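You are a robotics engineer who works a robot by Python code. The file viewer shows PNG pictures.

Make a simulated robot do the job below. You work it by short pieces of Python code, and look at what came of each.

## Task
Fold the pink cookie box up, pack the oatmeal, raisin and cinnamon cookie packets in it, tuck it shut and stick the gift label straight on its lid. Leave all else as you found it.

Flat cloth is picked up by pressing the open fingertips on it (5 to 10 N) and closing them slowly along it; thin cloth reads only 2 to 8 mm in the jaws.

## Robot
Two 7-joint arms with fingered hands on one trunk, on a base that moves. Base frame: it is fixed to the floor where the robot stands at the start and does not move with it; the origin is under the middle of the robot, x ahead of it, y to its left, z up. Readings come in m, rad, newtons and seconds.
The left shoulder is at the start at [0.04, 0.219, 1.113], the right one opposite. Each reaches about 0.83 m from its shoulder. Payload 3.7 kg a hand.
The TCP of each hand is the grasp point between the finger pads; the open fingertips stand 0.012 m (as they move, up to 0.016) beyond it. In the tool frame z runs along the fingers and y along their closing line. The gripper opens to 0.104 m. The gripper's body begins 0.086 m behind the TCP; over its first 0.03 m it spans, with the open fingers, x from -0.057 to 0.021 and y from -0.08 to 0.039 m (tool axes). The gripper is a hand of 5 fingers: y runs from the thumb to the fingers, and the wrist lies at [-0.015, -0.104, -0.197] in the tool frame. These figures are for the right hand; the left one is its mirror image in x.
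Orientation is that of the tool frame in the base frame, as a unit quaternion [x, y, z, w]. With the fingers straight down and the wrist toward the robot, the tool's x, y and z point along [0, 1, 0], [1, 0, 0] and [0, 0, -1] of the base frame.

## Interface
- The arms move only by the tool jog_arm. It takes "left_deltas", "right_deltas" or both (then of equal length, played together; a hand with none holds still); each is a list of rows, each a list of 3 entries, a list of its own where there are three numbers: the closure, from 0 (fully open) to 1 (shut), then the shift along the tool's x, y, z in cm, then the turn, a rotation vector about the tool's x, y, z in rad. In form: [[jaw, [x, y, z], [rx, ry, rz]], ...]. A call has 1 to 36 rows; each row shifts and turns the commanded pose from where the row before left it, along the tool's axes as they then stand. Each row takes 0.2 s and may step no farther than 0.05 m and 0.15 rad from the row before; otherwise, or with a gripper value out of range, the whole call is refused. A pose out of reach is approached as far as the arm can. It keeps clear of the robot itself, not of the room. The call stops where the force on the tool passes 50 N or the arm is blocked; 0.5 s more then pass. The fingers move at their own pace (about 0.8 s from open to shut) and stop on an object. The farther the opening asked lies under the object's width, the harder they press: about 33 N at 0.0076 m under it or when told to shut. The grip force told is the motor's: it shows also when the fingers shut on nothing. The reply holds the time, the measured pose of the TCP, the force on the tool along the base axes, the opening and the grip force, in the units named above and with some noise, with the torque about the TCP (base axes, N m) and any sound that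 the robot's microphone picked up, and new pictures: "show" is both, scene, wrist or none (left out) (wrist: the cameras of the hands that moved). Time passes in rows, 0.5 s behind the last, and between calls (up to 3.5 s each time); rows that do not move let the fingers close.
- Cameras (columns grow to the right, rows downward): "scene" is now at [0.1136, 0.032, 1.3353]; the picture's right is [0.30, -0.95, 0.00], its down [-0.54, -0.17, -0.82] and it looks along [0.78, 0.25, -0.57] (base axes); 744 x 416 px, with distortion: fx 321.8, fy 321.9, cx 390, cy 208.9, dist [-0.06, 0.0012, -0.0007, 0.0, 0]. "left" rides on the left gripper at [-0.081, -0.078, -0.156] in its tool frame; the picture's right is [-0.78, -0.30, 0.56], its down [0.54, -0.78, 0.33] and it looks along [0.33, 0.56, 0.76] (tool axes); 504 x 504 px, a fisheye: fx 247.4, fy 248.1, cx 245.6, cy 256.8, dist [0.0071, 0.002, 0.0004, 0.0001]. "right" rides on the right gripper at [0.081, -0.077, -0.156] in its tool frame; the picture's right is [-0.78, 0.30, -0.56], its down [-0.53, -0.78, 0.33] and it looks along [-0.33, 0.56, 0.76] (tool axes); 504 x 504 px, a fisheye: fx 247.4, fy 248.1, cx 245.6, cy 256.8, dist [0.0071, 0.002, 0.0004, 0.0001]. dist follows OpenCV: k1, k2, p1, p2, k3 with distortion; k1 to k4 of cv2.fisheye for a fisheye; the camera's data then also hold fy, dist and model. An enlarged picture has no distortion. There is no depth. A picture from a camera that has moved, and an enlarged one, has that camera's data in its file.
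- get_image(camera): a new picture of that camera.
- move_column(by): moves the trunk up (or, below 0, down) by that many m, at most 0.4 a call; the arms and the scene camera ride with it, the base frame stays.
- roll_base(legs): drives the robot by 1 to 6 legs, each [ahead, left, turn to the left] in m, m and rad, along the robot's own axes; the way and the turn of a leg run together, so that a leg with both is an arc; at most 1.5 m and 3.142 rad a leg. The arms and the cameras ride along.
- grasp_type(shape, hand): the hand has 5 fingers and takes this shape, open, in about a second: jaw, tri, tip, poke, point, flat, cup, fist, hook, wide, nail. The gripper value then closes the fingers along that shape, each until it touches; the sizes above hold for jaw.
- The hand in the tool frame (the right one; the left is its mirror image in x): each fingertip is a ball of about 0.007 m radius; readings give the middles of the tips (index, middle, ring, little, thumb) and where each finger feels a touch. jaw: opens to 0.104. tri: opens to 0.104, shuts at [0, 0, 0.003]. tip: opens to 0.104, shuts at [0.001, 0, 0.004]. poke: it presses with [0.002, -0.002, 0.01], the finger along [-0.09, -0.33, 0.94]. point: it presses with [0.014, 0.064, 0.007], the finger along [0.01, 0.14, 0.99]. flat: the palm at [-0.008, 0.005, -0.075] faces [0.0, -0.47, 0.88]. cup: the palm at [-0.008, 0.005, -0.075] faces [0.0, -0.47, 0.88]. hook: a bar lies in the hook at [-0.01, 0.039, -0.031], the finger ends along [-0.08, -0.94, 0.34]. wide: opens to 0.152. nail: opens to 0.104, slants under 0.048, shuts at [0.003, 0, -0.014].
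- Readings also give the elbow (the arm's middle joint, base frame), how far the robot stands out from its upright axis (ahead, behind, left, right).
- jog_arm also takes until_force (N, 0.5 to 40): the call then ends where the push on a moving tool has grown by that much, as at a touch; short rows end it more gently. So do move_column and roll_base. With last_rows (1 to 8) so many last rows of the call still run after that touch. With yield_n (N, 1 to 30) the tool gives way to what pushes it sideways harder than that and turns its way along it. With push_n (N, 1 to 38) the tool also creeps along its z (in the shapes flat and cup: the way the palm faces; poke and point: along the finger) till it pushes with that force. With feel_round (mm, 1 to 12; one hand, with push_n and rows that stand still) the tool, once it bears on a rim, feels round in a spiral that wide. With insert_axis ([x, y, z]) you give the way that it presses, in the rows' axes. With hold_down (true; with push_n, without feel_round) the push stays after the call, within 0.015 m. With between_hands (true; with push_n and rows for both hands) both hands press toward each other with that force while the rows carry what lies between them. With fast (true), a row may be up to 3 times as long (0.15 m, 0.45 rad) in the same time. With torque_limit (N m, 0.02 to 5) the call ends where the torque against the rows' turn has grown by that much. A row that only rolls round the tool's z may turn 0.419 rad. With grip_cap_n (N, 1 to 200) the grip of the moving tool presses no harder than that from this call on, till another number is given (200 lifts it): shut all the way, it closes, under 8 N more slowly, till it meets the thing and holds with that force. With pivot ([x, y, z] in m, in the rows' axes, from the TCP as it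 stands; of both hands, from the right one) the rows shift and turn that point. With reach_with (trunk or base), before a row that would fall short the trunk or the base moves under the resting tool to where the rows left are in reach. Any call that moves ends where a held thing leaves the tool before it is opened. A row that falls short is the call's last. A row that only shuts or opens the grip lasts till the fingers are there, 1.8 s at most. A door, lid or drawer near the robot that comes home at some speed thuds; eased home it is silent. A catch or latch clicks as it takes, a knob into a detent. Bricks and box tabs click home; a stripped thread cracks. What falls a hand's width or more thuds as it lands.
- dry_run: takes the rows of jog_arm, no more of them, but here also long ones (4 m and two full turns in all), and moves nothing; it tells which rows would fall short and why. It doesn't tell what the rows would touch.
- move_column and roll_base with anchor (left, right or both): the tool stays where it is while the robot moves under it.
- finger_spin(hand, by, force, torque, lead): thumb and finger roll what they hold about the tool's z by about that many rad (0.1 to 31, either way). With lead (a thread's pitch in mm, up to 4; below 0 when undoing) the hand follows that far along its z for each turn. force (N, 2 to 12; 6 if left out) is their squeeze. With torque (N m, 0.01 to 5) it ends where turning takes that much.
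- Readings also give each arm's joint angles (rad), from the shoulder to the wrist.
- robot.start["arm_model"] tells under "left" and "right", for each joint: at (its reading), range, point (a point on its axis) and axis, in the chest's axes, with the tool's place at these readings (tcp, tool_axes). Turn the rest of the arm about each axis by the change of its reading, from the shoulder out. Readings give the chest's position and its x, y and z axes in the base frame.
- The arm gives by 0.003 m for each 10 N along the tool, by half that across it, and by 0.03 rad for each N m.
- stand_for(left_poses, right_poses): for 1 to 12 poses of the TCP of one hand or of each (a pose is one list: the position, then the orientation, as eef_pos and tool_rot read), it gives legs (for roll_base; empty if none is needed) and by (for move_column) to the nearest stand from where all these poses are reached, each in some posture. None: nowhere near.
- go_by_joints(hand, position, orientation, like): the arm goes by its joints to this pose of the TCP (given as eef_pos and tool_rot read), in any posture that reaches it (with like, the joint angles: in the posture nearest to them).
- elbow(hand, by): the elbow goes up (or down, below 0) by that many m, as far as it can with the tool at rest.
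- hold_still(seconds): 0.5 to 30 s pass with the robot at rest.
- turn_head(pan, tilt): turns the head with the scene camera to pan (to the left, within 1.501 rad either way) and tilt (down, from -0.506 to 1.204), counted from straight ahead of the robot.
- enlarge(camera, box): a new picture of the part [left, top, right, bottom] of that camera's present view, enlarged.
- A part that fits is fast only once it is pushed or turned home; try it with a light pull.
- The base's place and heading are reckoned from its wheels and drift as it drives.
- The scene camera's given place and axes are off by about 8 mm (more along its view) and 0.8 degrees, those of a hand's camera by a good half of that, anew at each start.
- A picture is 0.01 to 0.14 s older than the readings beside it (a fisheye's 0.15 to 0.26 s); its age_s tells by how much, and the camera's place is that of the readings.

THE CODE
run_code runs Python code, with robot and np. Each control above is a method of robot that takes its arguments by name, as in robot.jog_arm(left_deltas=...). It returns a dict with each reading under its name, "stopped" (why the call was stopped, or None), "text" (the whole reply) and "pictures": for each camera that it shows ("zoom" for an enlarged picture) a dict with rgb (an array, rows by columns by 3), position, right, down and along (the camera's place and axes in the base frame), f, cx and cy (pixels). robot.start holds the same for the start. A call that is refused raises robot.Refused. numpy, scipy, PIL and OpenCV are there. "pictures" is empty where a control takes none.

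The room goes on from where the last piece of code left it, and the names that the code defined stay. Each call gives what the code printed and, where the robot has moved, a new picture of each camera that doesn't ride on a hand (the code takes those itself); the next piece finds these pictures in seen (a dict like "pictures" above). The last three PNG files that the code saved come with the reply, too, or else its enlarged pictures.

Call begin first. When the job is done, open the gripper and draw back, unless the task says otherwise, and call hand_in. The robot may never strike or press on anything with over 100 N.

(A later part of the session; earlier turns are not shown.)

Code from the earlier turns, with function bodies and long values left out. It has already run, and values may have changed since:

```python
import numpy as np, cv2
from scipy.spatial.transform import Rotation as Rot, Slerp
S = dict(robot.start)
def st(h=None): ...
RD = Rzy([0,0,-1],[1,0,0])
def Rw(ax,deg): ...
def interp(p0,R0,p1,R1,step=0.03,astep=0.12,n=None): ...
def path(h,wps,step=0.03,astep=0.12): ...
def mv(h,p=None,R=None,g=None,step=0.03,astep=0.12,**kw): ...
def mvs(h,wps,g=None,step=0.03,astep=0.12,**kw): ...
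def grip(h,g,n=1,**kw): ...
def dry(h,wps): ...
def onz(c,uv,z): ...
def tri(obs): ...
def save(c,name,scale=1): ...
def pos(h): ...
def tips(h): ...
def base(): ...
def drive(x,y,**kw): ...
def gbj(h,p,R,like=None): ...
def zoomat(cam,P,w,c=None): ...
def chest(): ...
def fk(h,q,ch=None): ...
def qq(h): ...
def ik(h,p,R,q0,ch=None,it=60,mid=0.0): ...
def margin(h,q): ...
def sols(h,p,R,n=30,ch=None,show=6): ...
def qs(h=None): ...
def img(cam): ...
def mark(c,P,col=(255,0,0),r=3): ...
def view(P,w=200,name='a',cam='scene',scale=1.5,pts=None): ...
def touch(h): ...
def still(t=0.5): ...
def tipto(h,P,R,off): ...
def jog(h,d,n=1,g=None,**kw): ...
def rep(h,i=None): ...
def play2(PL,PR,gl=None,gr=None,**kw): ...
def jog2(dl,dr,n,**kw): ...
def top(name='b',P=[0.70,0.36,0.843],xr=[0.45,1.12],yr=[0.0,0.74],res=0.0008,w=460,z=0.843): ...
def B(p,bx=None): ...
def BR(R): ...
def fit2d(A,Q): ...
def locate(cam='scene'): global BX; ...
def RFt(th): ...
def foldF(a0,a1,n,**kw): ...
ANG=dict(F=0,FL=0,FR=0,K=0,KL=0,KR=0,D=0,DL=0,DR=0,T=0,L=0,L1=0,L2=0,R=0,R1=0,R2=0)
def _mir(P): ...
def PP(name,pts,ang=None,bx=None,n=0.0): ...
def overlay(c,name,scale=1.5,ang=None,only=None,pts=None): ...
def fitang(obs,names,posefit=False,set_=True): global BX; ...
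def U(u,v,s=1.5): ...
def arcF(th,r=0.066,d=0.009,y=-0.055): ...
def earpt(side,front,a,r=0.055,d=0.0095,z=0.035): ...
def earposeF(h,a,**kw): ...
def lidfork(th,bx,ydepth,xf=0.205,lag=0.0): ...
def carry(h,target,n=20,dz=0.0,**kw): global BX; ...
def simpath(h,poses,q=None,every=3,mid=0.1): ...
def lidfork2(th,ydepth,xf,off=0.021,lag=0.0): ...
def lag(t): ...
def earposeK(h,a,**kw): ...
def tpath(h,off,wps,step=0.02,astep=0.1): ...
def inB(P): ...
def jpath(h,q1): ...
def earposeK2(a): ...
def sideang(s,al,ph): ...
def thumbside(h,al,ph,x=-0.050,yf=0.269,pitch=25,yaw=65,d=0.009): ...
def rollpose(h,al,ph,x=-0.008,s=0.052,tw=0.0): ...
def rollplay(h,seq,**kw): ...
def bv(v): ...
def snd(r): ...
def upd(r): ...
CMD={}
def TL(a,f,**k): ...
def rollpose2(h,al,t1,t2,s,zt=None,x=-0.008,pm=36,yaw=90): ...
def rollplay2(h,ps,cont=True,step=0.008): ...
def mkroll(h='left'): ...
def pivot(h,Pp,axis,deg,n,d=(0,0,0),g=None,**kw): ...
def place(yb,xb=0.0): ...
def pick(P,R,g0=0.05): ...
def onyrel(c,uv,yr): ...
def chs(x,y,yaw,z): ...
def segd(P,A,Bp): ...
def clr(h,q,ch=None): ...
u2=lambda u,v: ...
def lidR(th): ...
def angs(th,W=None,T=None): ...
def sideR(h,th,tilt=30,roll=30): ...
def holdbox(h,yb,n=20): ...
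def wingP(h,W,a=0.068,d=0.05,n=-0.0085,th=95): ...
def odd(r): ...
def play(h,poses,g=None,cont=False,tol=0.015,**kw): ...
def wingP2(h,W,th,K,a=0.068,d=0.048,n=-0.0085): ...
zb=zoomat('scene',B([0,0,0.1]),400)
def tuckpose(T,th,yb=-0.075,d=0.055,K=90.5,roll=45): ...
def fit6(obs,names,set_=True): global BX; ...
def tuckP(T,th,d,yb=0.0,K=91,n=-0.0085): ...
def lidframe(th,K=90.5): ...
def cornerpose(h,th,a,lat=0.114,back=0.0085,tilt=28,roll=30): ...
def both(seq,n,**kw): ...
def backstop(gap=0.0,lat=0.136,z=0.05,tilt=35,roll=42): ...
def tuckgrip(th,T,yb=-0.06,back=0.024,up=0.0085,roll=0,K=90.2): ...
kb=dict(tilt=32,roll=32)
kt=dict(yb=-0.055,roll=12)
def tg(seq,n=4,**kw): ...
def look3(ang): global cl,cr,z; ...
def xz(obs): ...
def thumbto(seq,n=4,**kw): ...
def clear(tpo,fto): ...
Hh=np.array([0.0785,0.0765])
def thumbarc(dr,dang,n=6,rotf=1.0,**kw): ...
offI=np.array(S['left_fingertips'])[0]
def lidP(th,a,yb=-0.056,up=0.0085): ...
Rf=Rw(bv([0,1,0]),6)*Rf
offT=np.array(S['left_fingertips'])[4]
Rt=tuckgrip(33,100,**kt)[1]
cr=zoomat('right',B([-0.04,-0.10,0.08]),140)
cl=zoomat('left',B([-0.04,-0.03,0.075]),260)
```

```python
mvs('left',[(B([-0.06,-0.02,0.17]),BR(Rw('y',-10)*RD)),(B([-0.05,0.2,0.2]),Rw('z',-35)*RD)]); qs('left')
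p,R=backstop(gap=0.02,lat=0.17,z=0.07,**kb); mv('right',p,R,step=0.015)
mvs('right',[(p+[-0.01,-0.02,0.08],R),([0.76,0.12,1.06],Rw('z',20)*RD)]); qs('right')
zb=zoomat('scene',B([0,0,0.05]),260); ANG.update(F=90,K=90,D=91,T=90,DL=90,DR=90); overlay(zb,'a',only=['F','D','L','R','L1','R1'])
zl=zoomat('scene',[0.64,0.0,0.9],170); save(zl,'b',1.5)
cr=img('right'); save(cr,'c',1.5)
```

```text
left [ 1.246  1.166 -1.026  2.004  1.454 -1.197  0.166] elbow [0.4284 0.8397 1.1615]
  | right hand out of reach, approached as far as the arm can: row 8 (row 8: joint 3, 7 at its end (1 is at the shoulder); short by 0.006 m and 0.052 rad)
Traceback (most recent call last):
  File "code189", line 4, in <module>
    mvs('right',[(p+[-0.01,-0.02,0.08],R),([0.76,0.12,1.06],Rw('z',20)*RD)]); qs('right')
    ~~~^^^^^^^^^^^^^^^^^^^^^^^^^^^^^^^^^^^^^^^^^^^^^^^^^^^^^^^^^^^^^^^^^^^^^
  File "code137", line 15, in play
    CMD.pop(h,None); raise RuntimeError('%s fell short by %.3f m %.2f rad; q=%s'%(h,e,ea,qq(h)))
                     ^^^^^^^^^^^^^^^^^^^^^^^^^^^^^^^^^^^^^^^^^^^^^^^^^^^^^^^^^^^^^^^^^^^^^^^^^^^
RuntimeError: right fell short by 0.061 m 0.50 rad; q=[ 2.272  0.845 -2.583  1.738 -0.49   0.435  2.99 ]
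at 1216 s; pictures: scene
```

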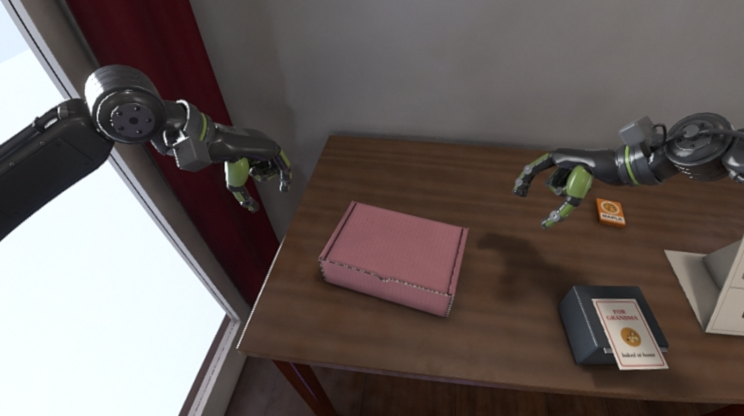

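```python
st('right')
Pn=np.array([0.76,0.10,1.09]); Rn=Rw('z',20)*RD
qg,e=ik('right',Pn,Rn,np.array([1.6,1.1,-1.4,2.0,1.4,-1.1,0.7]),mid=0.1); print(qg,e); jpath('right',qg)
```

```text
right p [0.7859 0.1613 1.0237] x [-0.34  0.81  0.48] y [ 0.92  0.39 -0.02] z [-0.2   0.43 -0.88] F [-0.2745  0.1211  0.7   ] gap 0.0606 gf 0.0 tri
[ 1.671   1.1307 -1.3636  1.9871  1.3866 -1.2769  0.5764] 5.637302192078577e-06
[0.784 0.159 1.025] elb [ 0.504 -0.113  1.319] wr [0.733 0.02  1.192]
[0.817 0.203 1.071] elb [ 0.507 -0.119  1.303] wr [0.73  0.04  1.196]
[0.849 0.217 1.114] elb [ 0.508 -0.125  1.287] wr [0.725 0.054 1.203]
[0.875 0.208 1.144] elb [ 0.508 -0.131  1.272] wr [0.718 0.064 1.214]
[0.889 0.184 1.154] elb [ 0.505 -0.138  1.258] wr [0.711 0.069 1.227]
[0.885 0.156 1.145] elb [ 0.501 -0.144  1.244] wr [0.702 0.07  1.241]
[0.861 0.131 1.125] elb [ 0.495 -0.15   1.232] wr [0.692 0.067 1.256]
[0.818 0.113 1.104] elb [ 0.488 -0.156  1.221] wr [0.68  0.06  1.272]
[0.76 0.1  1.09] elb [ 0.48  -0.162  1.21 ] wr [0.667 0.05  1.287]
at 1216 s; pictures: none, as the robot has not moved
```

```python
gbj('right',Pn,Rn,like=qg); CMD.clear(); qs('right')
mv('right',[0.70,-0.08,1.06],Rw('z',25)*RD); qs('right')
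zb=zoomat('scene',B([0,0,0.05]),260); ANG.update(F=90,K=90,D=91,T=90,DL=90,DR=90); overlay(zb,'a',only=['F','D','L','R','L1','R1'])
zl=zoomat('scene',[0.64,0.0,0.9],170); save(zl,'b',1.5)
cr=zoomat('right',[0.64,0.0,0.917],220); save(cr,'c',1.5)
```

```text
right [ 1.644  1.136 -1.335  1.993  1.382 -1.285  0.572] elbow [ 0.4774 -0.1602  1.2082]
right [ 1.503  1.623 -1.29   1.883  1.73  -1.131 -0.141] elbow [ 0.3314 -0.2073  1.2002]
at 1222 s; pictures: scene, a.png, b.png, c.png
```

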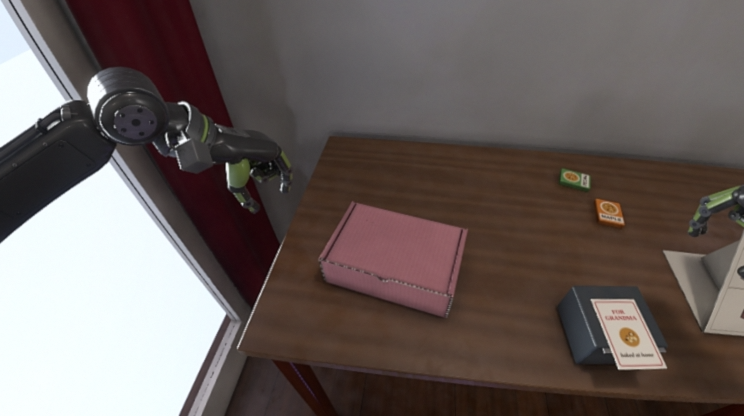

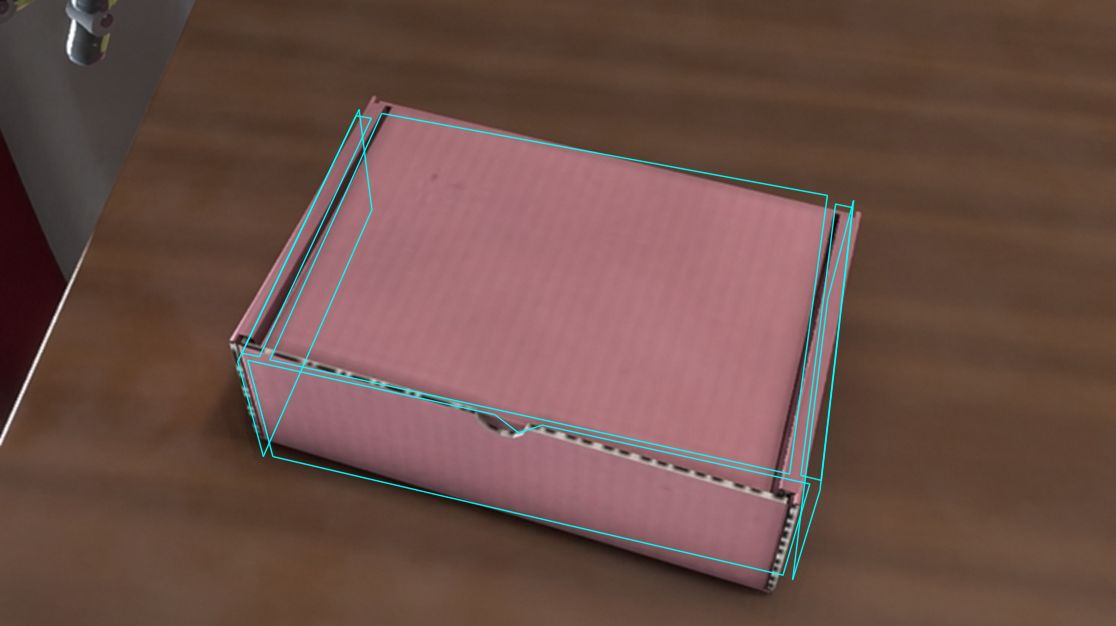

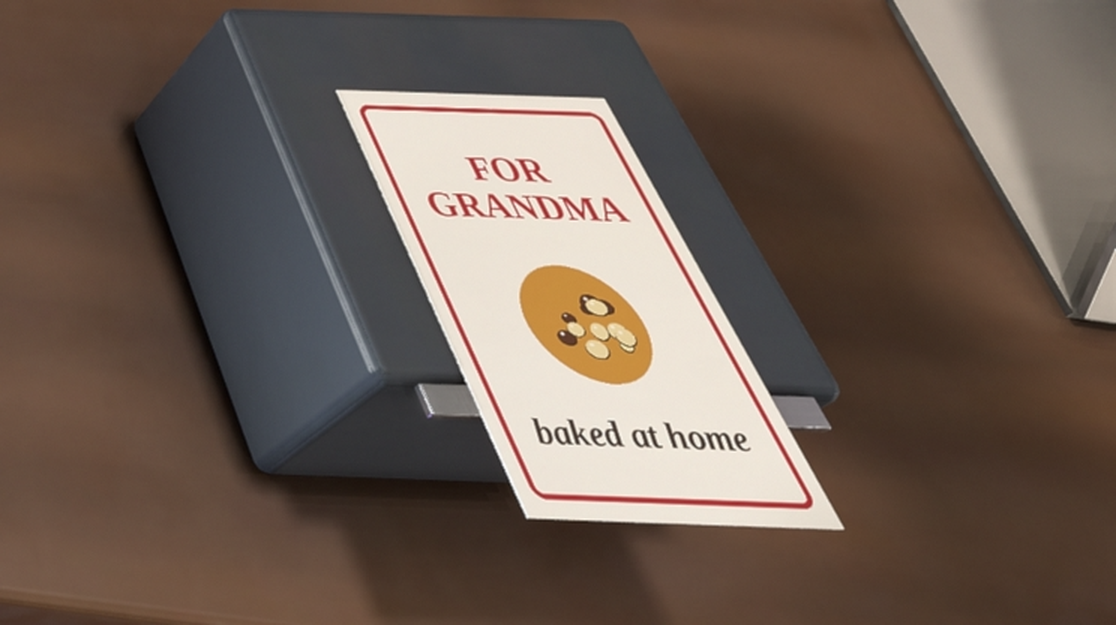

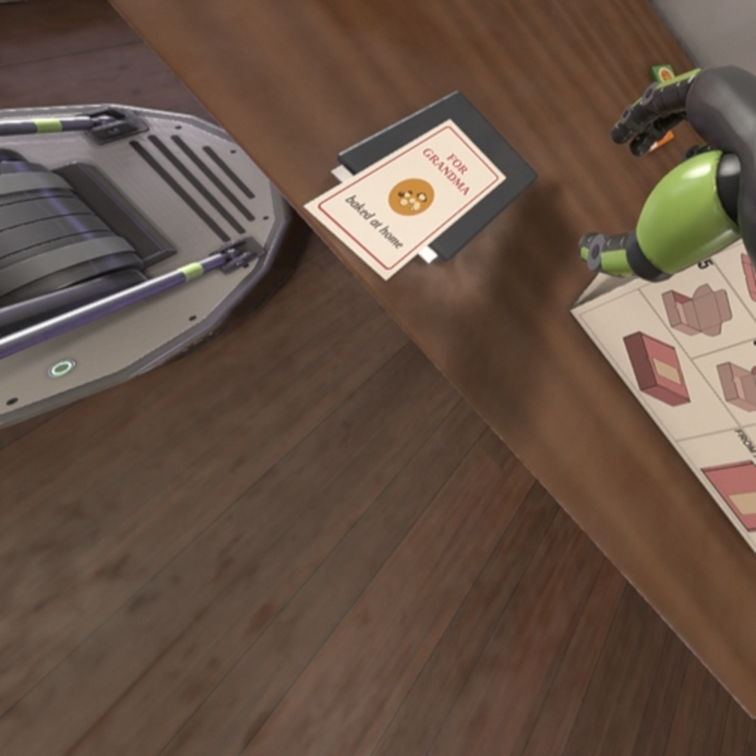

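```python
LC={}
for nm,a,b in [('BL',(335,90),(451,119)),('BR',(606,99),(507,177)),('FR',(844,529),(386,279)),('FL',(526,518),(304,207)),('barFL',(428,416),(332,172)),('barFR',(831,429),(428,263)),('dispBL',(227,12),(457,93)),('dispBR',(625,23),(536,176))]:
    p,res=tri([(zl,U(*a)),(cr,U(*b))]); LC[nm]=p; print(nm,p,(res*1000).round(1))
Lcen=np.mean([LC[k] for k in ('BL','BR','FR','FL')],0); la=(LC['BL']+LC['BR']-LC['FL']-LC['FR'])/2; lb=(LC['BL']+LC['FL']-LC['BR']-LC['FR'])/2
print(Lcen,np.linalg.norm(la),np.linalg.norm(lb),np.degrees(np.arctan2(la[1],la[0])),np.degrees(np.arctan2(-lb[0],lb[1])))
obs=[(zb,U(239,345),'F',(-0.1545,0.118)),(zb,U(786,500),'F',(-0.1545,-0.118)),(zb,U(375,97),'L',(0.0775,0.199)),(zb,U(859,213),'R',(0.0775,-0.199)),(zb,U(231,341),'L',(-0.0775,0.199)),(zb,U(771,591),'B',(-0.078,-0.123)),(zb,U(264,443),'B',(-0.078,0.123)),(zb,U(391,106),'D',(0.1545,0.11)),(zb,U(834,211),'D',(0.1545,-0.11))]
fitang(obs,['F'],posefit=True); overlay(zb,'a',only=['F','D','L','R','L1','R1'])
```

```text
BL [0.6901 0.042  0.9141] [0.6 0.6]
BR [ 0.698  -0.0337  0.9154] [1. 1.]
FR [ 0.5844 -0.0459  0.9148] [0.8 0.8]
FL [0.5758 0.0292 0.9134] [0.1 0.1]
barFL [0.599  0.0439 0.9114] [0.4 0.4]
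barFR [ 0.6093 -0.0549  0.914 ] [0.5 0.5]
dispBL [0.7123 0.0648 0.9113] [1. 1.]
dispBR [ 0.7236 -0.0493  0.9154] [0.3 0.3]
[ 0.6371 -0.0021  0.9144] 0.11463228620997563 0.07586306670159128 6.262947666026871 6.265644470390984
{'F': 88.5} box [0.7578 0.3817] yaw -9.7 res mm [0.2 1.3 1.9 0.8 0.6 2.3 4.5 1.7 1.4]
at 1222 s; pictures: a.png
```

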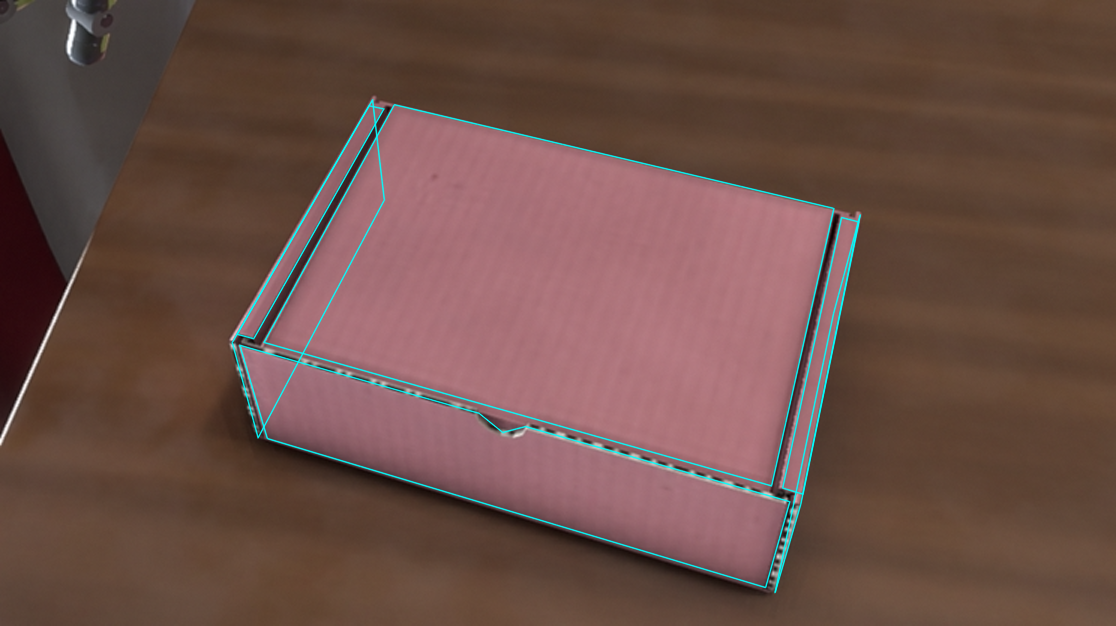

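```python
upd(robot.move_column(by=0.04)); print(chest()[0])
Lyaw=6.26; Lf=(LC['FL']+LC['FR'])/2; Lf[2]=0.9145; La=Rw('z',Lyaw).apply([1,0,0])
Rg=Rw('z',Lyaw)*Rw('y',-90)*RD
Pg=Lf+0.008*La
wps=[([0.62,-0.11,1.02],Rw('z',15)*Rw('y',-25)*RD),([0.55,-0.09,0.97],Rw('z',10)*Rw('y',-60)*RD),(Pg-0.06*La+[0,0,0.01],Rg),(Pg-0.035*La,Rg)]
q=simpath('right',path('right',wps),every=3)
print(dry('right',wps))
Rpl=BR(Rw('y',-62)*RD)
poses=interp(Pg,Rg,Pg+[-0.01,0,0.06],Rg)+interp(Pg+[-0.01,0,0.06],Rg,np.array([0.66,0.2,1.0]),Rw('y',-75)*RD)+interp(np.array([0.66,0.2,1.0]),Rw('y',-75)*RD,B([-0.045,-0.02,0.13]),Rpl)+interp(B([-0.045,-0.02,0.13]),Rpl,B([-0.049,-0.02,0.093]),Rpl)
simpath('right',poses,q=q,every=3)
```

```text
[0.2701 0.3299 1.2315]
0 [ 1.44  1.78 -1.35  2.01  1.74 -0.9  -0.16] e 0.000 elb [ 0.28 -0.21  1.24] wr [ 0.57 -0.15  1.26]
3 [ 1.58  2.16 -1.86  2.17  1.98 -0.32 -0.65] e 0.000 elb [ 0.17 -0.17  1.22] wr [ 0.45 -0.17  1.15]
6 [ 2.    2.54 -2.24  2.17  2.42 -0.4  -1.44] e 0.000 elb [ 0.1  -0.09  1.11] wr [ 0.38 -0.16  1.07]
7 [ 1.93  2.54 -2.33  2.13  2.83 -0.41 -2.08] e 0.011 elb [ 0.09 -0.09  1.13] wr [ 0.36 -0.16  1.04]
8 [ 1.95  2.54 -2.38  2.07  2.83 -0.5  -2.21] e 0.041 elb [ 0.1  -0.09  1.12] wr [ 0.36 -0.16  1.02]
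9 [ 2.13  2.54 -2.37  1.95  2.83 -0.65 -1.93] e 0.116 elb [ 0.12 -0.09  1.09] wr [ 0.38 -0.19  1.01]
10 [ 2.08  2.54 -2.47  1.95  2.83 -0.63 -2.27] e 0.097 elb [ 0.11 -0.09  1.09] wr [ 0.37 -0.17  0.99]
11 [ 2.26  2.54 -2.46  1.87  2.83 -0.74 -2.01] e 0.125 elb [ 0.14 -0.09  1.06] wr [ 0.4  -0.19  0.98]
12 [ 2.34  2.54 -2.51  1.77  2.83 -0.87 -2.07] e 0.152 elb [ 0.15 -0.09  1.04] wr [ 0.41 -0.19  0.96]
13 [ 2.45  2.54 -2.54  1.61  2.83 -1.08 -2.15] e 0.179 elb [ 0.18 -0.08  1.02] wr [ 0.42 -0.22  0.94]
14 [ 2.73  2.54 -2.54  1.12  2.83 -1.57 -2.27] e 0.208 elb [ 0.24 -0.08  0.99] wr [ 0.42 -0.28  0.87]
15 [ 2.5   2.54 -2.54  1.56  2.83 -1.15 -2.16] e 0.200 elb [ 0.18 -0.08  1.02] wr [ 0.43 -0.23  0.93]
right hand would fall short: row 2, 3, 4 (row 2: joint 2, 5 at its end (1 is at the shoulder); short by 0.03 m and 0.209 rad; another posture of the arm reaches the last pose; with reach_with the robot looks for a place from which the rows are in reach)
right fingertips at the last pose, as now bent (base frame): [[0.512, 0.221, 0.952], [0.521, 0.206, 0.952], [0.477, 0.162, 0.908], [0.478, 0.149, 0.907], [0.515, 0.213, 0.877]]
0 [ 2.47  2.54 -2.54  1.78  2.83 -0.89 -2.11] e 0.187 elb [ 0.18 -0.08  1.02] wr [ 0.45 -0.19  0.97]
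1 [ 2.45  2.54 -2.54  1.86  2.83 -0.81 -2.09] e 0.182 elb [ 0.18 -0.08  1.02] wr [ 0.45 -0.17  0.99]
2 [ 2.44  2.54 -2.54  1.94  2.83 -0.72 -2.08] e 0.177 elb [ 0.17 -0.08  1.03] wr [ 0.46 -0.16  1.  ]
3 [ 2.41  2.54 -2.54  2.01  2.83 -0.7  -2.09] e 0.201 elb [ 0.17 -0.09  1.03] wr [ 0.45 -0.14  1.01]
4 [ 2.34  2.54 -2.54  2.16  2.83 -0.54 -2.13] e 0.204 elb [ 0.15 -0.09  1.04] wr [ 0.45 -0.11  1.03]
5 [ 2.07  2.54 -2.54  2.31  2.83 -0.62 -2.97] e 0.309 elb [ 0.11 -0.09  1.09] wr [ 0.4  -0.08  1.04]
6 [ 2.03  2.54 -2.54  2.44  2.83 -0.46 -2.97] e 0.312 elb [ 0.1  -0.09  1.1 ] wr [ 0.39 -0.05  1.06]
7 [ 2.    2.54 -2.54  2.48  2.83 -0.36 -2.97] e 0.317 elb [ 0.1  -0.09  1.11] wr [ 0.39 -0.04  1.07]
8 [ 1.98  2.54 -2.54  2.48  2.83 -0.27 -2.97] e 0.330 elb [ 0.1  -0.09  1.11] wr [ 0.38 -0.04  1.06]
9 [ 1.97  2.54 -2.54  2.48  2.83 -0.2  -2.97] e 0.351 elb [ 0.1  -0.09  1.12] wr [ 0.38 -0.04  1.06]
10 [ 2.02  2.54 -2.54  2.48  2.83 -0.43 -2.97] e 0.344 elb [ 0.1  -0.09  1.11] wr [ 0.39 -0.04  1.07]
11 [ 2.25  2.54 -2.54  2.48  2.83 -0.18 -2.53] e 0.276 elb [ 0.14 -0.09  1.06] wr [ 0.43 -0.04  1.09]
12 [ 2.23  2.54 -2.54  2.48  2.37 -0.16 -1.55] e 0.266 elb [ 0.13 -0.09  1.06] wr [ 0.42 -0.04  1.08]
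15 [ 0.38  0.21 -1.36  1.87  1.79  1.57 -1.73] e 0.000 elb [0.44 0.07 0.94] wr [0.48 0.36 0.97]
18 [ 0.16  0.03 -1.15  1.66  1.6   1.36 -1.67] e 0.000 elb [0.38 0.12 0.92] wr [0.48 0.39 0.94]
at 1223 s; pictures: scene
```

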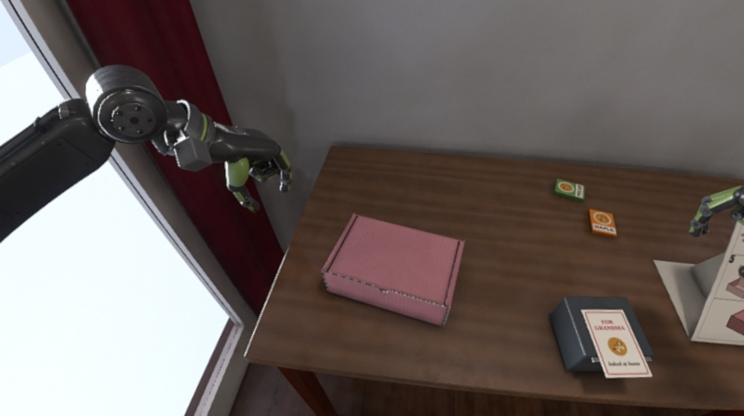

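```python
for (bx_,zc_) in [(0.17,1.17),(0.15,1.12)]:
    ch=chs(bx_,0.32,2,zc_); print('stand',bx_,zc_)
    out=sols('right',Pg,Rg,n=14,ch=ch,show=4)
    for q in out[:2]:
        qq_=q.copy(); mm=9
        for p_,R_ in poses:
            qq_,e=ik('right',np.array(p_),R_,qq_,ch,it=20,mid=0.1); mm=min(mm,margin('right',qq_) if e<0.002 else -1)
        print('  ->',qq_.round(2),'min margin %.2f'%mm,fk('right',qq_,ch)[2][3].round(2))
```

```text
stand 0.17 1.17
[-0.43  0.76 -0.22  1.73  0.81  1.1  -0.23] m 0.73 elbow [ 0.15 -0.12  0.95]
[-0.39  0.18  0.33  1.73 -0.1   0.87  0.48] m 0.58 elbow [0.12 0.03 0.88]
[-0.09  1.1  -0.86  1.73  1.21  1.46 -0.46] m 0.54 elbow [ 0.23 -0.18  1.01]
[ 0.04  1.14 -1.05  1.73 -1.86 -1.54  2.66] m 0.34 elbow [ 0.24 -0.18  1.02]
  -> [ 0.33 -0.1  -0.93  1.57  1.73  1.16 -1.8 ] min margin 0.24 [0.33 0.15 0.88]
  -> [ 0.32 -0.1  -0.92  1.57  1.72  1.15 -1.8 ] min margin 0.03 [0.33 0.15 0.88]
stand 0.15 1.12
[-0.43  0.77 -0.1   1.87  0.86  0.94 -0.26] m 0.64 elbow [ 0.13 -0.12  0.9 ]
[-0.35  0.19  0.36  1.87 -0.16  0.7   0.56] m 0.59 elbow [0.11 0.03 0.82]
[ 0.11  1.24 -1.03  1.87  1.37  1.46 -0.53] m 0.54 elbow [ 0.23 -0.19  1.  ]
[ 0.07  1.23 -0.99  1.87 -1.78 -1.45  2.61] m 0.39 elbow [ 0.23 -0.19  1.  ]
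  -> [ 0.48 -0.08 -0.97  1.62 -1.24 -1.24  1.23] min margin 0.04 [0.35 0.15 0.85]
  -> [ 0.48 -0.08 -0.97  1.62 -1.24 -1.24  1.23] min margin 0.10 [0.35 0.15 0.85]
at 1223 s; pictures: none, as the robot has not moved
```

```python
mv('left',[0.74,0.58,1.10],None)
b=base(); r=drive(0.17,b[1]); upd(robot.move_column(by=-0.05)); st(); qs()
Ppre=np.array([0.50,-0.03,1.03])
qg,e=ik('right',Ppre,Rg,np.array([-0.43,0.76,-0.22,1.73,0.81,1.1,-0.23]),mid=0.1); print(qg,e); jpath('right',qg)
```

```text
base [0.1669 0.3304 0.0396] None
left p [0.6376 0.5795 1.0493] x [ 0.57  0.82 -0.  ] y [ 0.82 -0.57  0.01] z [ 0.   -0.01 -1.  ] F [ 0.2745 -0.1211 -0.5   ] gap 0.0392 gf 0.0 tip
right p [ 0.5981 -0.0795  1.051 ] x [-0.42  0.91  0.  ] y [0.91 0.42 0.  ] z [-0.  0. -1.] F [-0.6565 -1.2406  0.6   ] gap 0.0605 gf 0.0 tri
left [ 1.323  1.103 -1.049  1.932  1.471 -1.243  0.161] elbow [0.344  0.8296 1.1546]
right [ 1.51   1.621 -1.297  1.887  1.728 -1.133 -0.138] elbow [ 0.229  -0.2055  1.1921]
[-0.9488  0.6452  0.3518  2.1558  0.7193  0.9283 -0.0425] 4.4153733345907955e-05
[ 0.596 -0.081  1.05 ] elb [ 0.23  -0.209  1.187] wr [ 0.509 -0.14   1.247]
[ 0.652 -0.024  1.032] elb [ 0.267 -0.205  1.176] wr [ 0.537 -0.095  1.21 ]
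[0.685 0.045 1.014] elb [ 0.293 -0.197  1.144] wr [ 0.55  -0.056  1.161]
[0.696 0.104 1.005] elb [ 0.299 -0.186  1.099] wr [ 0.546 -0.027  1.107]
[0.69  0.134 1.006] elb [ 0.281 -0.172  1.05 ] wr [ 0.527 -0.011  1.054]
[0.672 0.125 1.012] elb [ 0.239 -0.156  1.009] wr [ 0.492 -0.008  1.005]
[0.637 0.082 1.015] elb [ 0.176 -0.138  0.986] wr [ 0.444 -0.019  0.964]
[0.579 0.023 1.018] elb [ 0.103 -0.117  0.989] wr [ 0.381 -0.039  0.935]
[ 0.5  -0.03  1.03] elb [ 0.03  -0.094  1.022] wr [ 0.306 -0.067  0.925]
at 1228 s; pictures: scene
```

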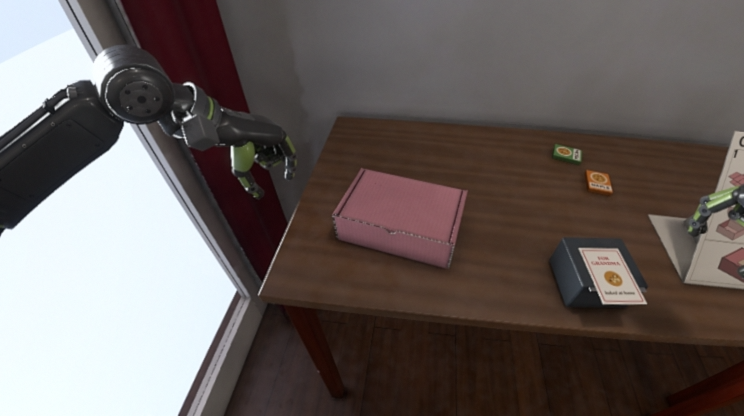

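```python
mv('right',[0.59,-0.08,1.10],None,g=0.68)
Ppre=np.array([0.51,-0.03,1.08])
qg,e=ik('right',Ppre,Rg,qg,mid=0.1); jpath('right',qg)
gbj('right',Ppre,Rg,like=qg); CMD.clear(); qs('right')
mvs('right',[([0.50,-0.025,0.96],Rg),(Pg-0.06*La,Rg)],step=0.02); qs('right'); rep('right')
zl=zoomat('scene',[0.62,0.0,0.91],150); save(zl,'a',1.5); cr=zoomat('right',[0.60,0.0,0.914],200); save(cr,'b',1.5)
```

```text
[ 0.588 -0.083  1.099] elb [ 0.235 -0.208  1.19 ] wr [ 0.5   -0.142  1.296]
[ 0.65  -0.019  1.084] elb [ 0.278 -0.202  1.178] wr [ 0.535 -0.088  1.262]
[0.688 0.056 1.069] elb [ 0.309 -0.192  1.142] wr [ 0.552 -0.044  1.216]
[0.702 0.119 1.065] elb [ 0.319 -0.177  1.09 ] wr [ 0.551 -0.013  1.164]
[0.698 0.148 1.071] elb [ 0.3   -0.158  1.033] wr [0.535 0.001 1.112]
[0.682 0.133 1.079] elb [ 0.254 -0.136  0.985] wr [ 0.503 -0.001  1.062]
[0.647 0.082 1.08 ] elb [ 0.186 -0.112  0.956] wr [ 0.456 -0.016  1.019]
[0.589 0.019 1.076] elb [ 0.104 -0.084  0.956] wr [ 0.393 -0.04   0.987]
[ 0.51 -0.03  1.08] elb [ 0.023 -0.053  0.988] wr [ 0.316 -0.067  0.976]
Traceback (most recent call last):
  File "code196", line 5, in <module>
    gbj('right',Ppre,Rg,like=qg); CMD.clear(); qs('right')
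    ~~~^^^^^^^^^^^^^^^^^^^^^^^^^
Refused: it found no way there; nothing moved
at 1228 s; pictures: scene
```

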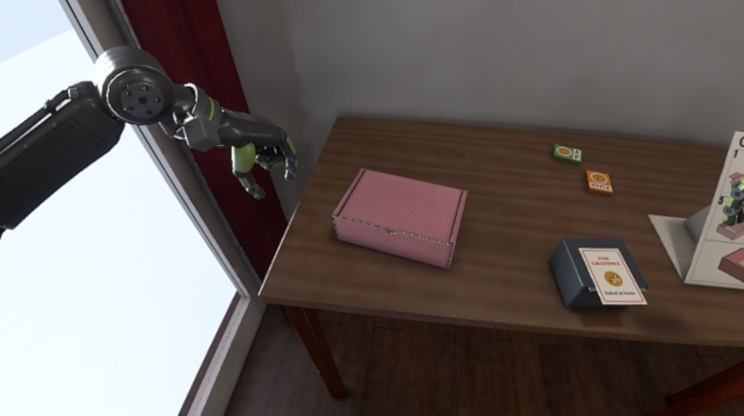

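```python
Ppre=np.array([0.57,-0.02,1.08]); qg,e=ik('right',Ppre,Rg,qg,mid=0.1); q0=qq('right'); jpath('right',qg)
for s_ in (0.5,1.0):
    qm=q0+(qg-q0)*s_; t,Rm,_,_=fk('right',qm)
    gbj('right',t,Rot.from_matrix(Rm),like=qm); CMD.clear(); qs('right')
wps=[([0.51,-0.025,0.97],Rg),(Pg-0.06*La,Rg)]
simpath('right',path('right',wps),every=2); print(dry('right',wps))
```

```text
[ 0.588 -0.083  1.099] elb [ 0.235 -0.208  1.19 ] wr [ 0.5   -0.142  1.296]
[ 0.651 -0.026  1.09 ] elb [ 0.278 -0.203  1.179] wr [ 0.534 -0.091  1.269]
[0.694 0.043 1.082] elb [ 0.311 -0.192  1.148] wr [ 0.553 -0.048  1.23 ]
[0.714 0.104 1.081] elb [ 0.326 -0.177  1.101] wr [ 0.558 -0.017  1.185]
[0.717 0.138 1.088] elb [ 0.319 -0.158  1.046] wr [ 0.549 -0.001  1.138]
[0.707 0.134 1.097] elb [ 0.287 -0.136  0.994] wr [0.528 0.001 1.09 ]
[0.683 0.095 1.099] elb [ 0.232 -0.112  0.955] wr [ 0.493 -0.01   1.045]
[0.638 0.036 1.09 ] elb [ 0.162 -0.084  0.936] wr [ 0.442 -0.031  1.004]
[ 0.57 -0.02  1.08] elb [ 0.084 -0.054  0.943] wr [ 0.376 -0.057  0.976]
right [ 0.801  1.248 -0.801  2.044  0.888 -0.211  0.438] elbow [ 0.3194 -0.1809  1.1111]
Traceback (most recent call last):
  File "code197", line 5, in <module>
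    gbj('right',t,Rot.from_matrix(Rm),like=qm); CMD.clear(); qs('right')
    ~~~^^^^^^^^^^^^^^^^^^^^^^^^^^^^^^^^^^^^^^^
Refused: it found no way there; nothing moved
at 1231 s; pictures: scene
```

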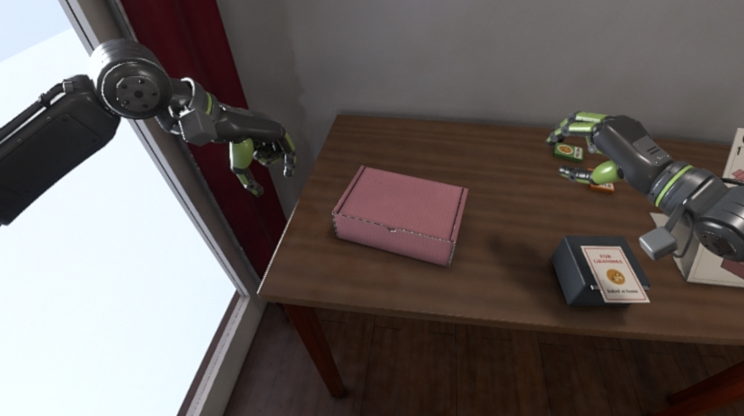

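```python
st('right')
upd(robot.elbow(hand='right',by=-0.12)); CMD.clear(); qs('right')
wps=[([0.68,0.06,1.06],Rg),([0.56,-0.01,1.02],Rg),([0.51,-0.025,0.96],Rg),(Pg-0.06*La,Rg),(Pg,Rg)]
simpath('right',path('right',wps),every=2); print(dry('right',wps))
```

```text
right p [0.7157 0.1369 1.0878] x [-0.59  0.8  -0.05] y [0.5  0.42 0.76] z [ 0.63  0.42 -0.65] F [-0.0431  0.8934 -0.5   ] gap 0.0324 gf 0.0 tri
right [ 0.4    0.836 -0.129  2.044  1.182 -0.646 -0.161] elbow [ 0.3259 -0.1186  0.9854]
0 [ 0.29  0.8  -0.07  2.09  1.08 -0.54 -0.15] e 0.000 elb [ 0.31 -0.11  0.97] wr [ 0.53 -0.    1.12]
2 [ 0.09  0.69  0.04  2.13  0.94 -0.32 -0.19] e 0.000 elb [ 0.26 -0.09  0.93] wr [0.51 0.   1.07]
4 [-0.05  0.58  0.06  2.13  0.86 -0.06 -0.27] e 0.000 elb [ 0.23 -0.06  0.91] wr [0.49 0.01 1.02]
6 [-0.11  0.51  0.03  2.06  0.8   0.24 -0.32] e 0.000 elb [ 0.21 -0.05  0.9 ] wr [0.49 0.02 0.98]
8 [-0.23  0.52  0.04  2.05  0.77  0.45 -0.3 ] e 0.000 elb [ 0.18 -0.05  0.9 ] wr [0.46 0.01 0.95]
10 [-0.46  0.6   0.13  2.1   0.76  0.6  -0.2 ] e 0.000 elb [ 0.13 -0.07  0.93] wr [ 0.41 -0.02  0.93]
12 [-0.67  0.62  0.24  2.1   0.69  0.76 -0.08] e 0.000 elb [ 0.08 -0.08  0.96] wr [ 0.37 -0.05  0.92]
14 [-0.75  0.56  0.24  2.    0.56  0.91  0.03] e 0.000 elb [ 0.05 -0.07  0.97] wr [ 0.33 -0.06  0.88]
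16 [-0.71  0.5   0.19  1.86  0.45  1.01  0.1 ] e 0.000 elb [ 0.06 -0.05  0.95] wr [ 0.32 -0.06  0.83]
18 [-0.54  0.48  0.11  1.74  0.4   0.99  0.11] e 0.000 elb [ 0.09 -0.04  0.92] wr [ 0.36 -0.05  0.81]
19 [-0.44  0.48  0.08  1.69  0.4   0.95  0.11] e 0.000 elb [ 0.12 -0.04  0.91] wr [ 0.39 -0.04  0.81]
every row is in reach
right fingertips at the last pose, as now bent (base frame): [[0.541, 0.24, 0.938], [0.55, 0.224, 0.938], [0.507, 0.181, 0.907], [0.507, 0.168, 0.906], [0.545, 0.231, 0.89]]
at 1233 s; pictures: scene
```

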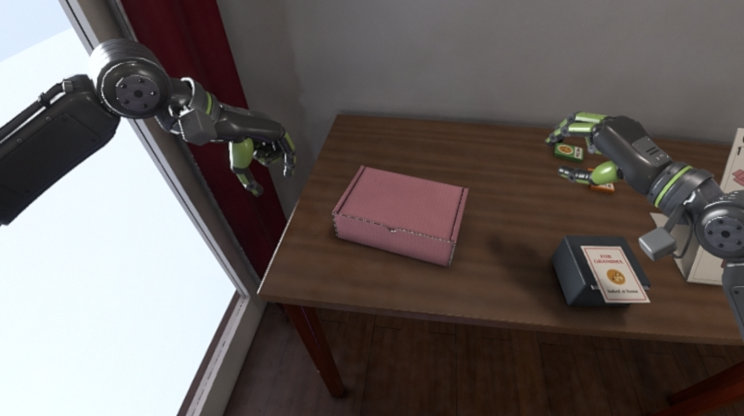

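```python
mvs('right',wps[:2],step=0.025); qs('right')
mvs('right',wps[2:4],step=0.02); qs('right'); rep('right')
zl=zoomat('scene',[0.62,0.0,0.91],150); save(zl,'a',1.5); cr=zoomat('right',[0.60,0.0,0.914],200); save(cr,'b',1.5)
```

```text
right [-0.684  0.667  0.211  2.087  0.749  0.803 -0.126] elbow [ 0.0807 -0.0946  0.9728]
right [-0.644  0.613  0.03   1.758  0.585  1.121 -0.019] elbow [ 0.0809 -0.0779  0.9599]
right p [ 0.5287 -0.0179  0.9131] F [-0.2 -0.5 -0.8] tip [[0.5319, -0.0083, 0.9368], [0.5317, -0.0179, 0.8885]]
at 1239 s; pictures: scene, a.png, b.png
```

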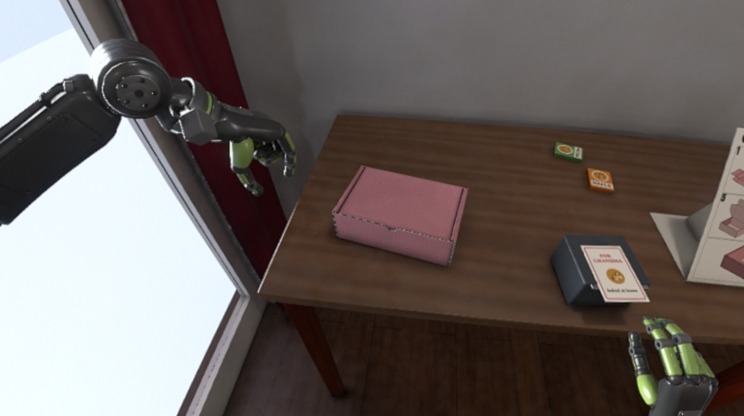

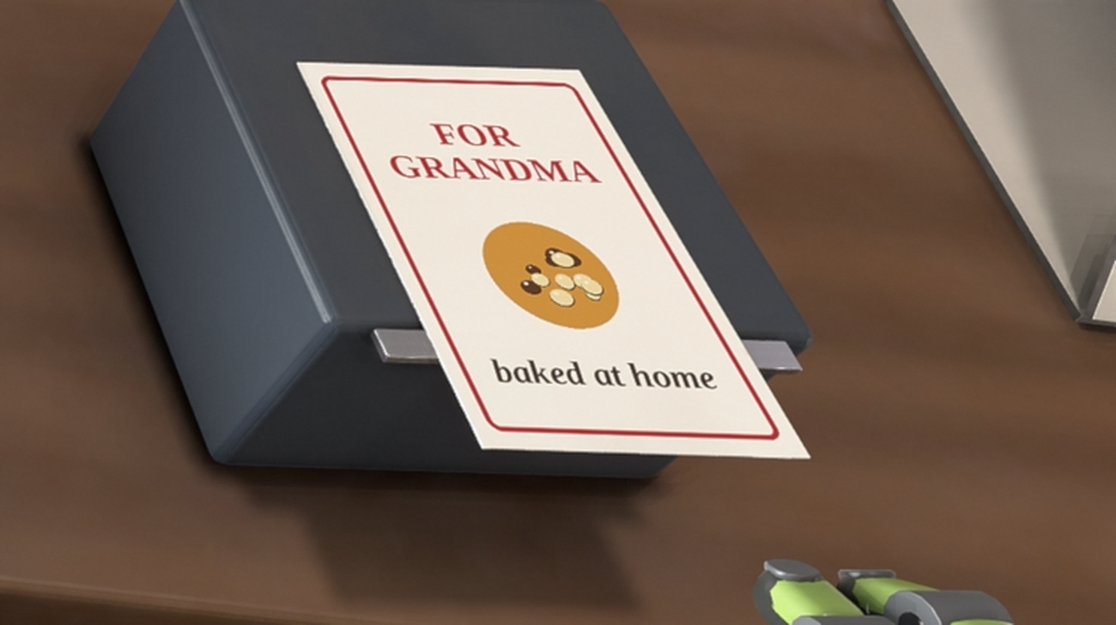

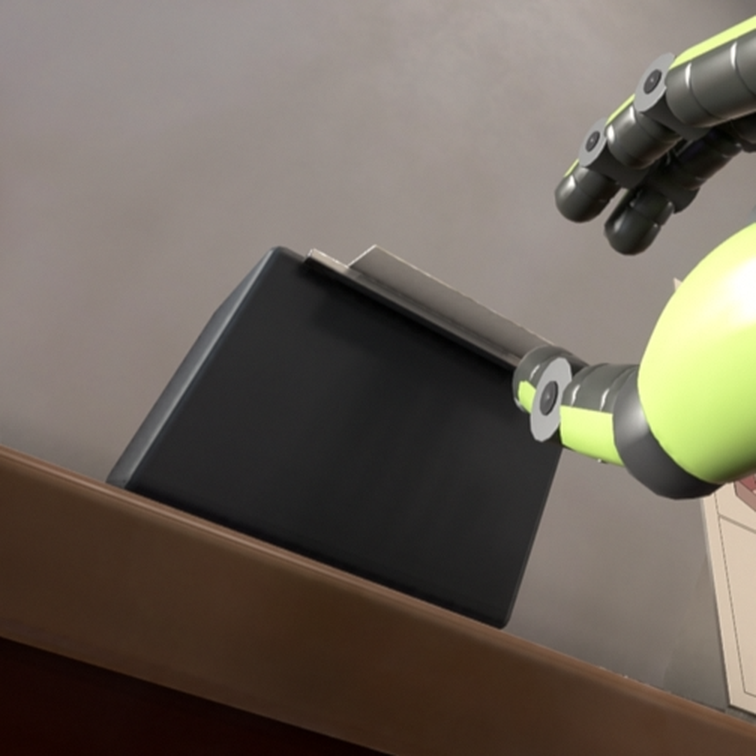

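```python
p,res=tri([(zl,U(482,448)),(cr,U(375,245))]); print('FL',p,res); zL=p[2]
print('bar',tri([(zl,U(383,360)),(cr,U(311,250))]))
Cn=np.array([onz(zl,U(*uv),zL) for uv in [(297,63),(579,70),(810,459),(482,448)]]); print(Cn)
la=(Cn[0]+Cn[1]-Cn[2]-Cn[3])/2; Lyaw=np.degrees(np.arctan2(la[1],la[0])); print(np.linalg.norm(la),Lyaw)
Lf=(Cn[2]+Cn[3])/2; La=la/np.linalg.norm(la); Rg=Rw('z',Lyaw)*Rw('y',-90)*RD; Pg=Lf+0.008*La; print(Pg)
mv('right',Pg-0.025*La,Rg,step=0.012)
r=mv('right',Pg,Rg,step=0.005,until_force=2); rep('right'); print(pos('right')-Pg)
zl=zoomat('scene',[0.61,0.0,0.91],150); save(zl,'a',1.5); cr=zoomat('right',pos('right'),120); save(cr,'b',1.5)
```

```text
FL [0.5724 0.0306 0.9159] [0.0002 0.0002]
bar (array([0.5947, 0.0454, 0.914 ]), array([0.0001, 0.0001]))
[[ 0.6858  0.0425  0.9159]
 [ 0.6945 -0.0333  0.9159]
 [ 0.5806 -0.0454  0.9159]
 [ 0.5724  0.0303  0.9159]]
0.11427572181277046 6.11487233943381
[ 0.5845 -0.0067  0.9159]
right p [ 0.5814 -0.0059  0.9181] F [-0.4 -0.2 -0.7] tip [[0.5847, 0.0039, 0.9418], [0.5844, -0.0062, 0.8935]] 
[-0.003   0.0008  0.0022]
at 1242 s; pictures: scene, a.png, b.png
```

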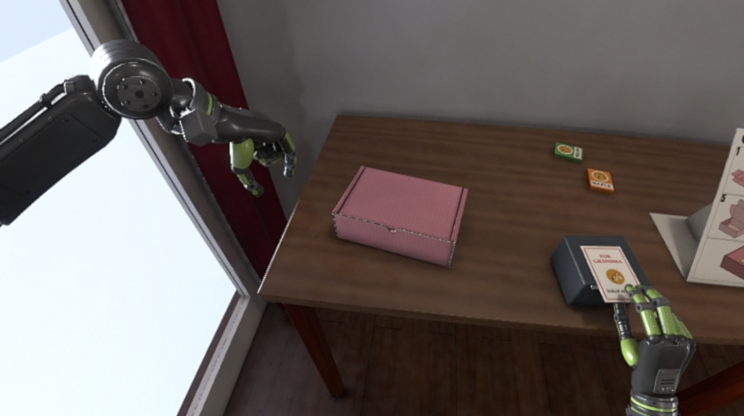

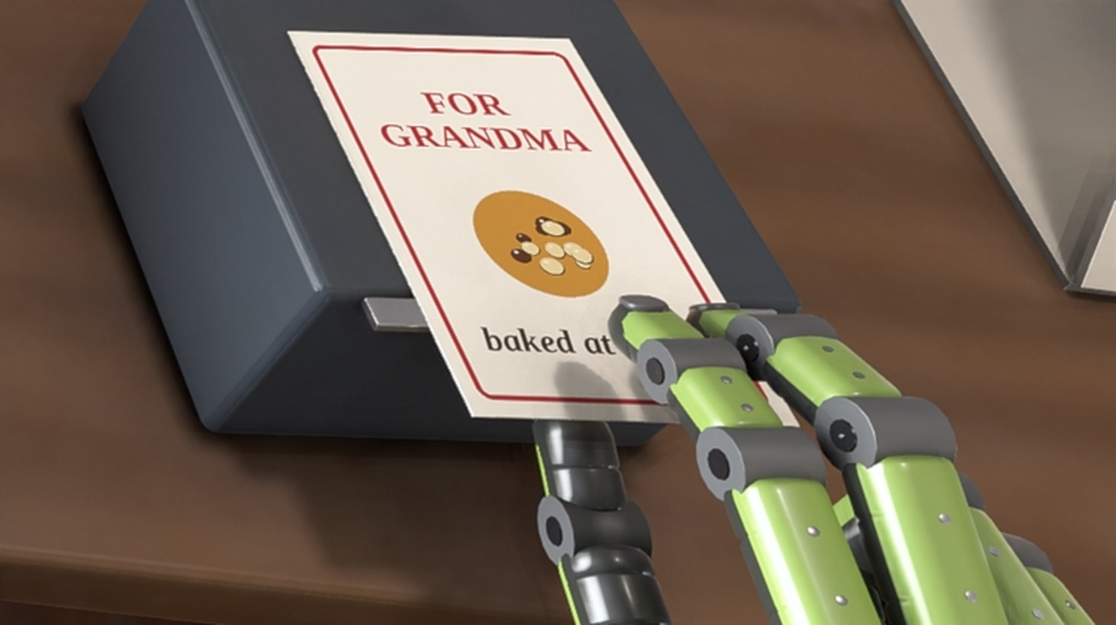

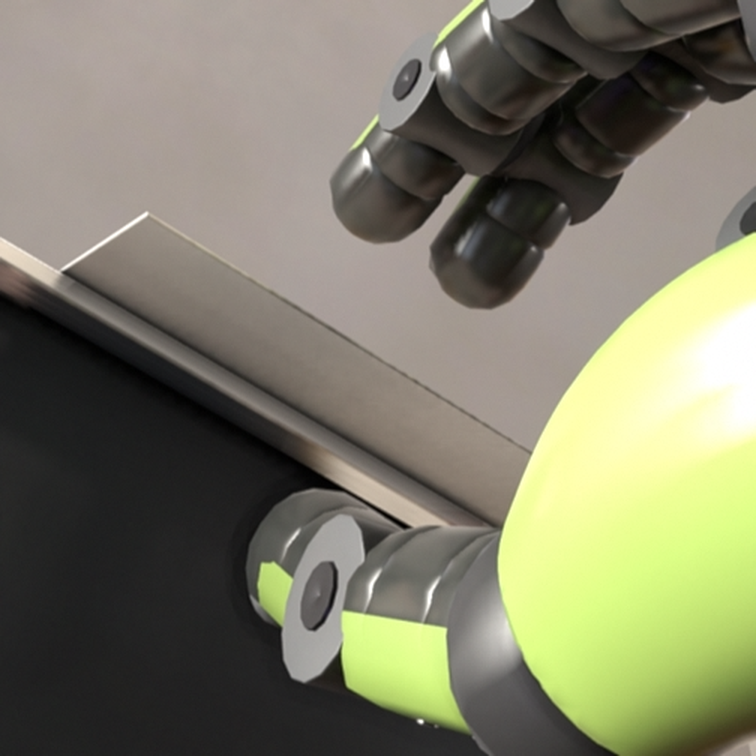

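```python
jog('right',Pg-pos('right')+[0,0,0.0003],2,g=0.8); grip('right',0.88,2); rep('right'); print(pos('right')-Pg)
cr=zoomat('right',pos('right'),100); save(cr,'a',1.5)
grip('right',1.0,1,grip_cap_n=14); grip('right',1.0,3); st('right'); print(touch('right')); print(np.array(S['right_fingertips']))
zl=zoomat('scene',[0.61,0.0,0.91],150); save(zl,'c',1.5); cr=zoomat('right',pos('right'),100); save(cr,'b',1.5)
```

```text
right p [ 0.5859 -0.0073  0.9159] F [ 0.8 -0.6  1.3] tip [[0.5881, 0.0022, 0.9284], [0.5886, -0.0063, 0.9022]] 
[ 0.0014 -0.0006 -0.    ]
right p [ 0.5867 -0.0082  0.9158] x [-0.1   0.99 -0.01] y [-0.    0.01  1.  ] z [0.99 0.1  0.  ] F [1.9993 0.3204 0.5   ] gap 0.0 gf 13.9 tri
right_touch: [[0.0091, -0.0001, 0.0043], [-0.0068, 0.0012, 0.0047], -, -, [-0.0005, 0.0003, 0.0027]]
[[ 0.0092  0.0055  0.0041]
 [-0.0078  0.0054  0.0046]
 [-0.0256 -0.0062 -0.0642]
 [-0.037  -0.0059 -0.0695]
 [-0.0002 -0.0059  0.0012]]
at 1246 s; pictures: scene, a.png, c.png, b.png
```

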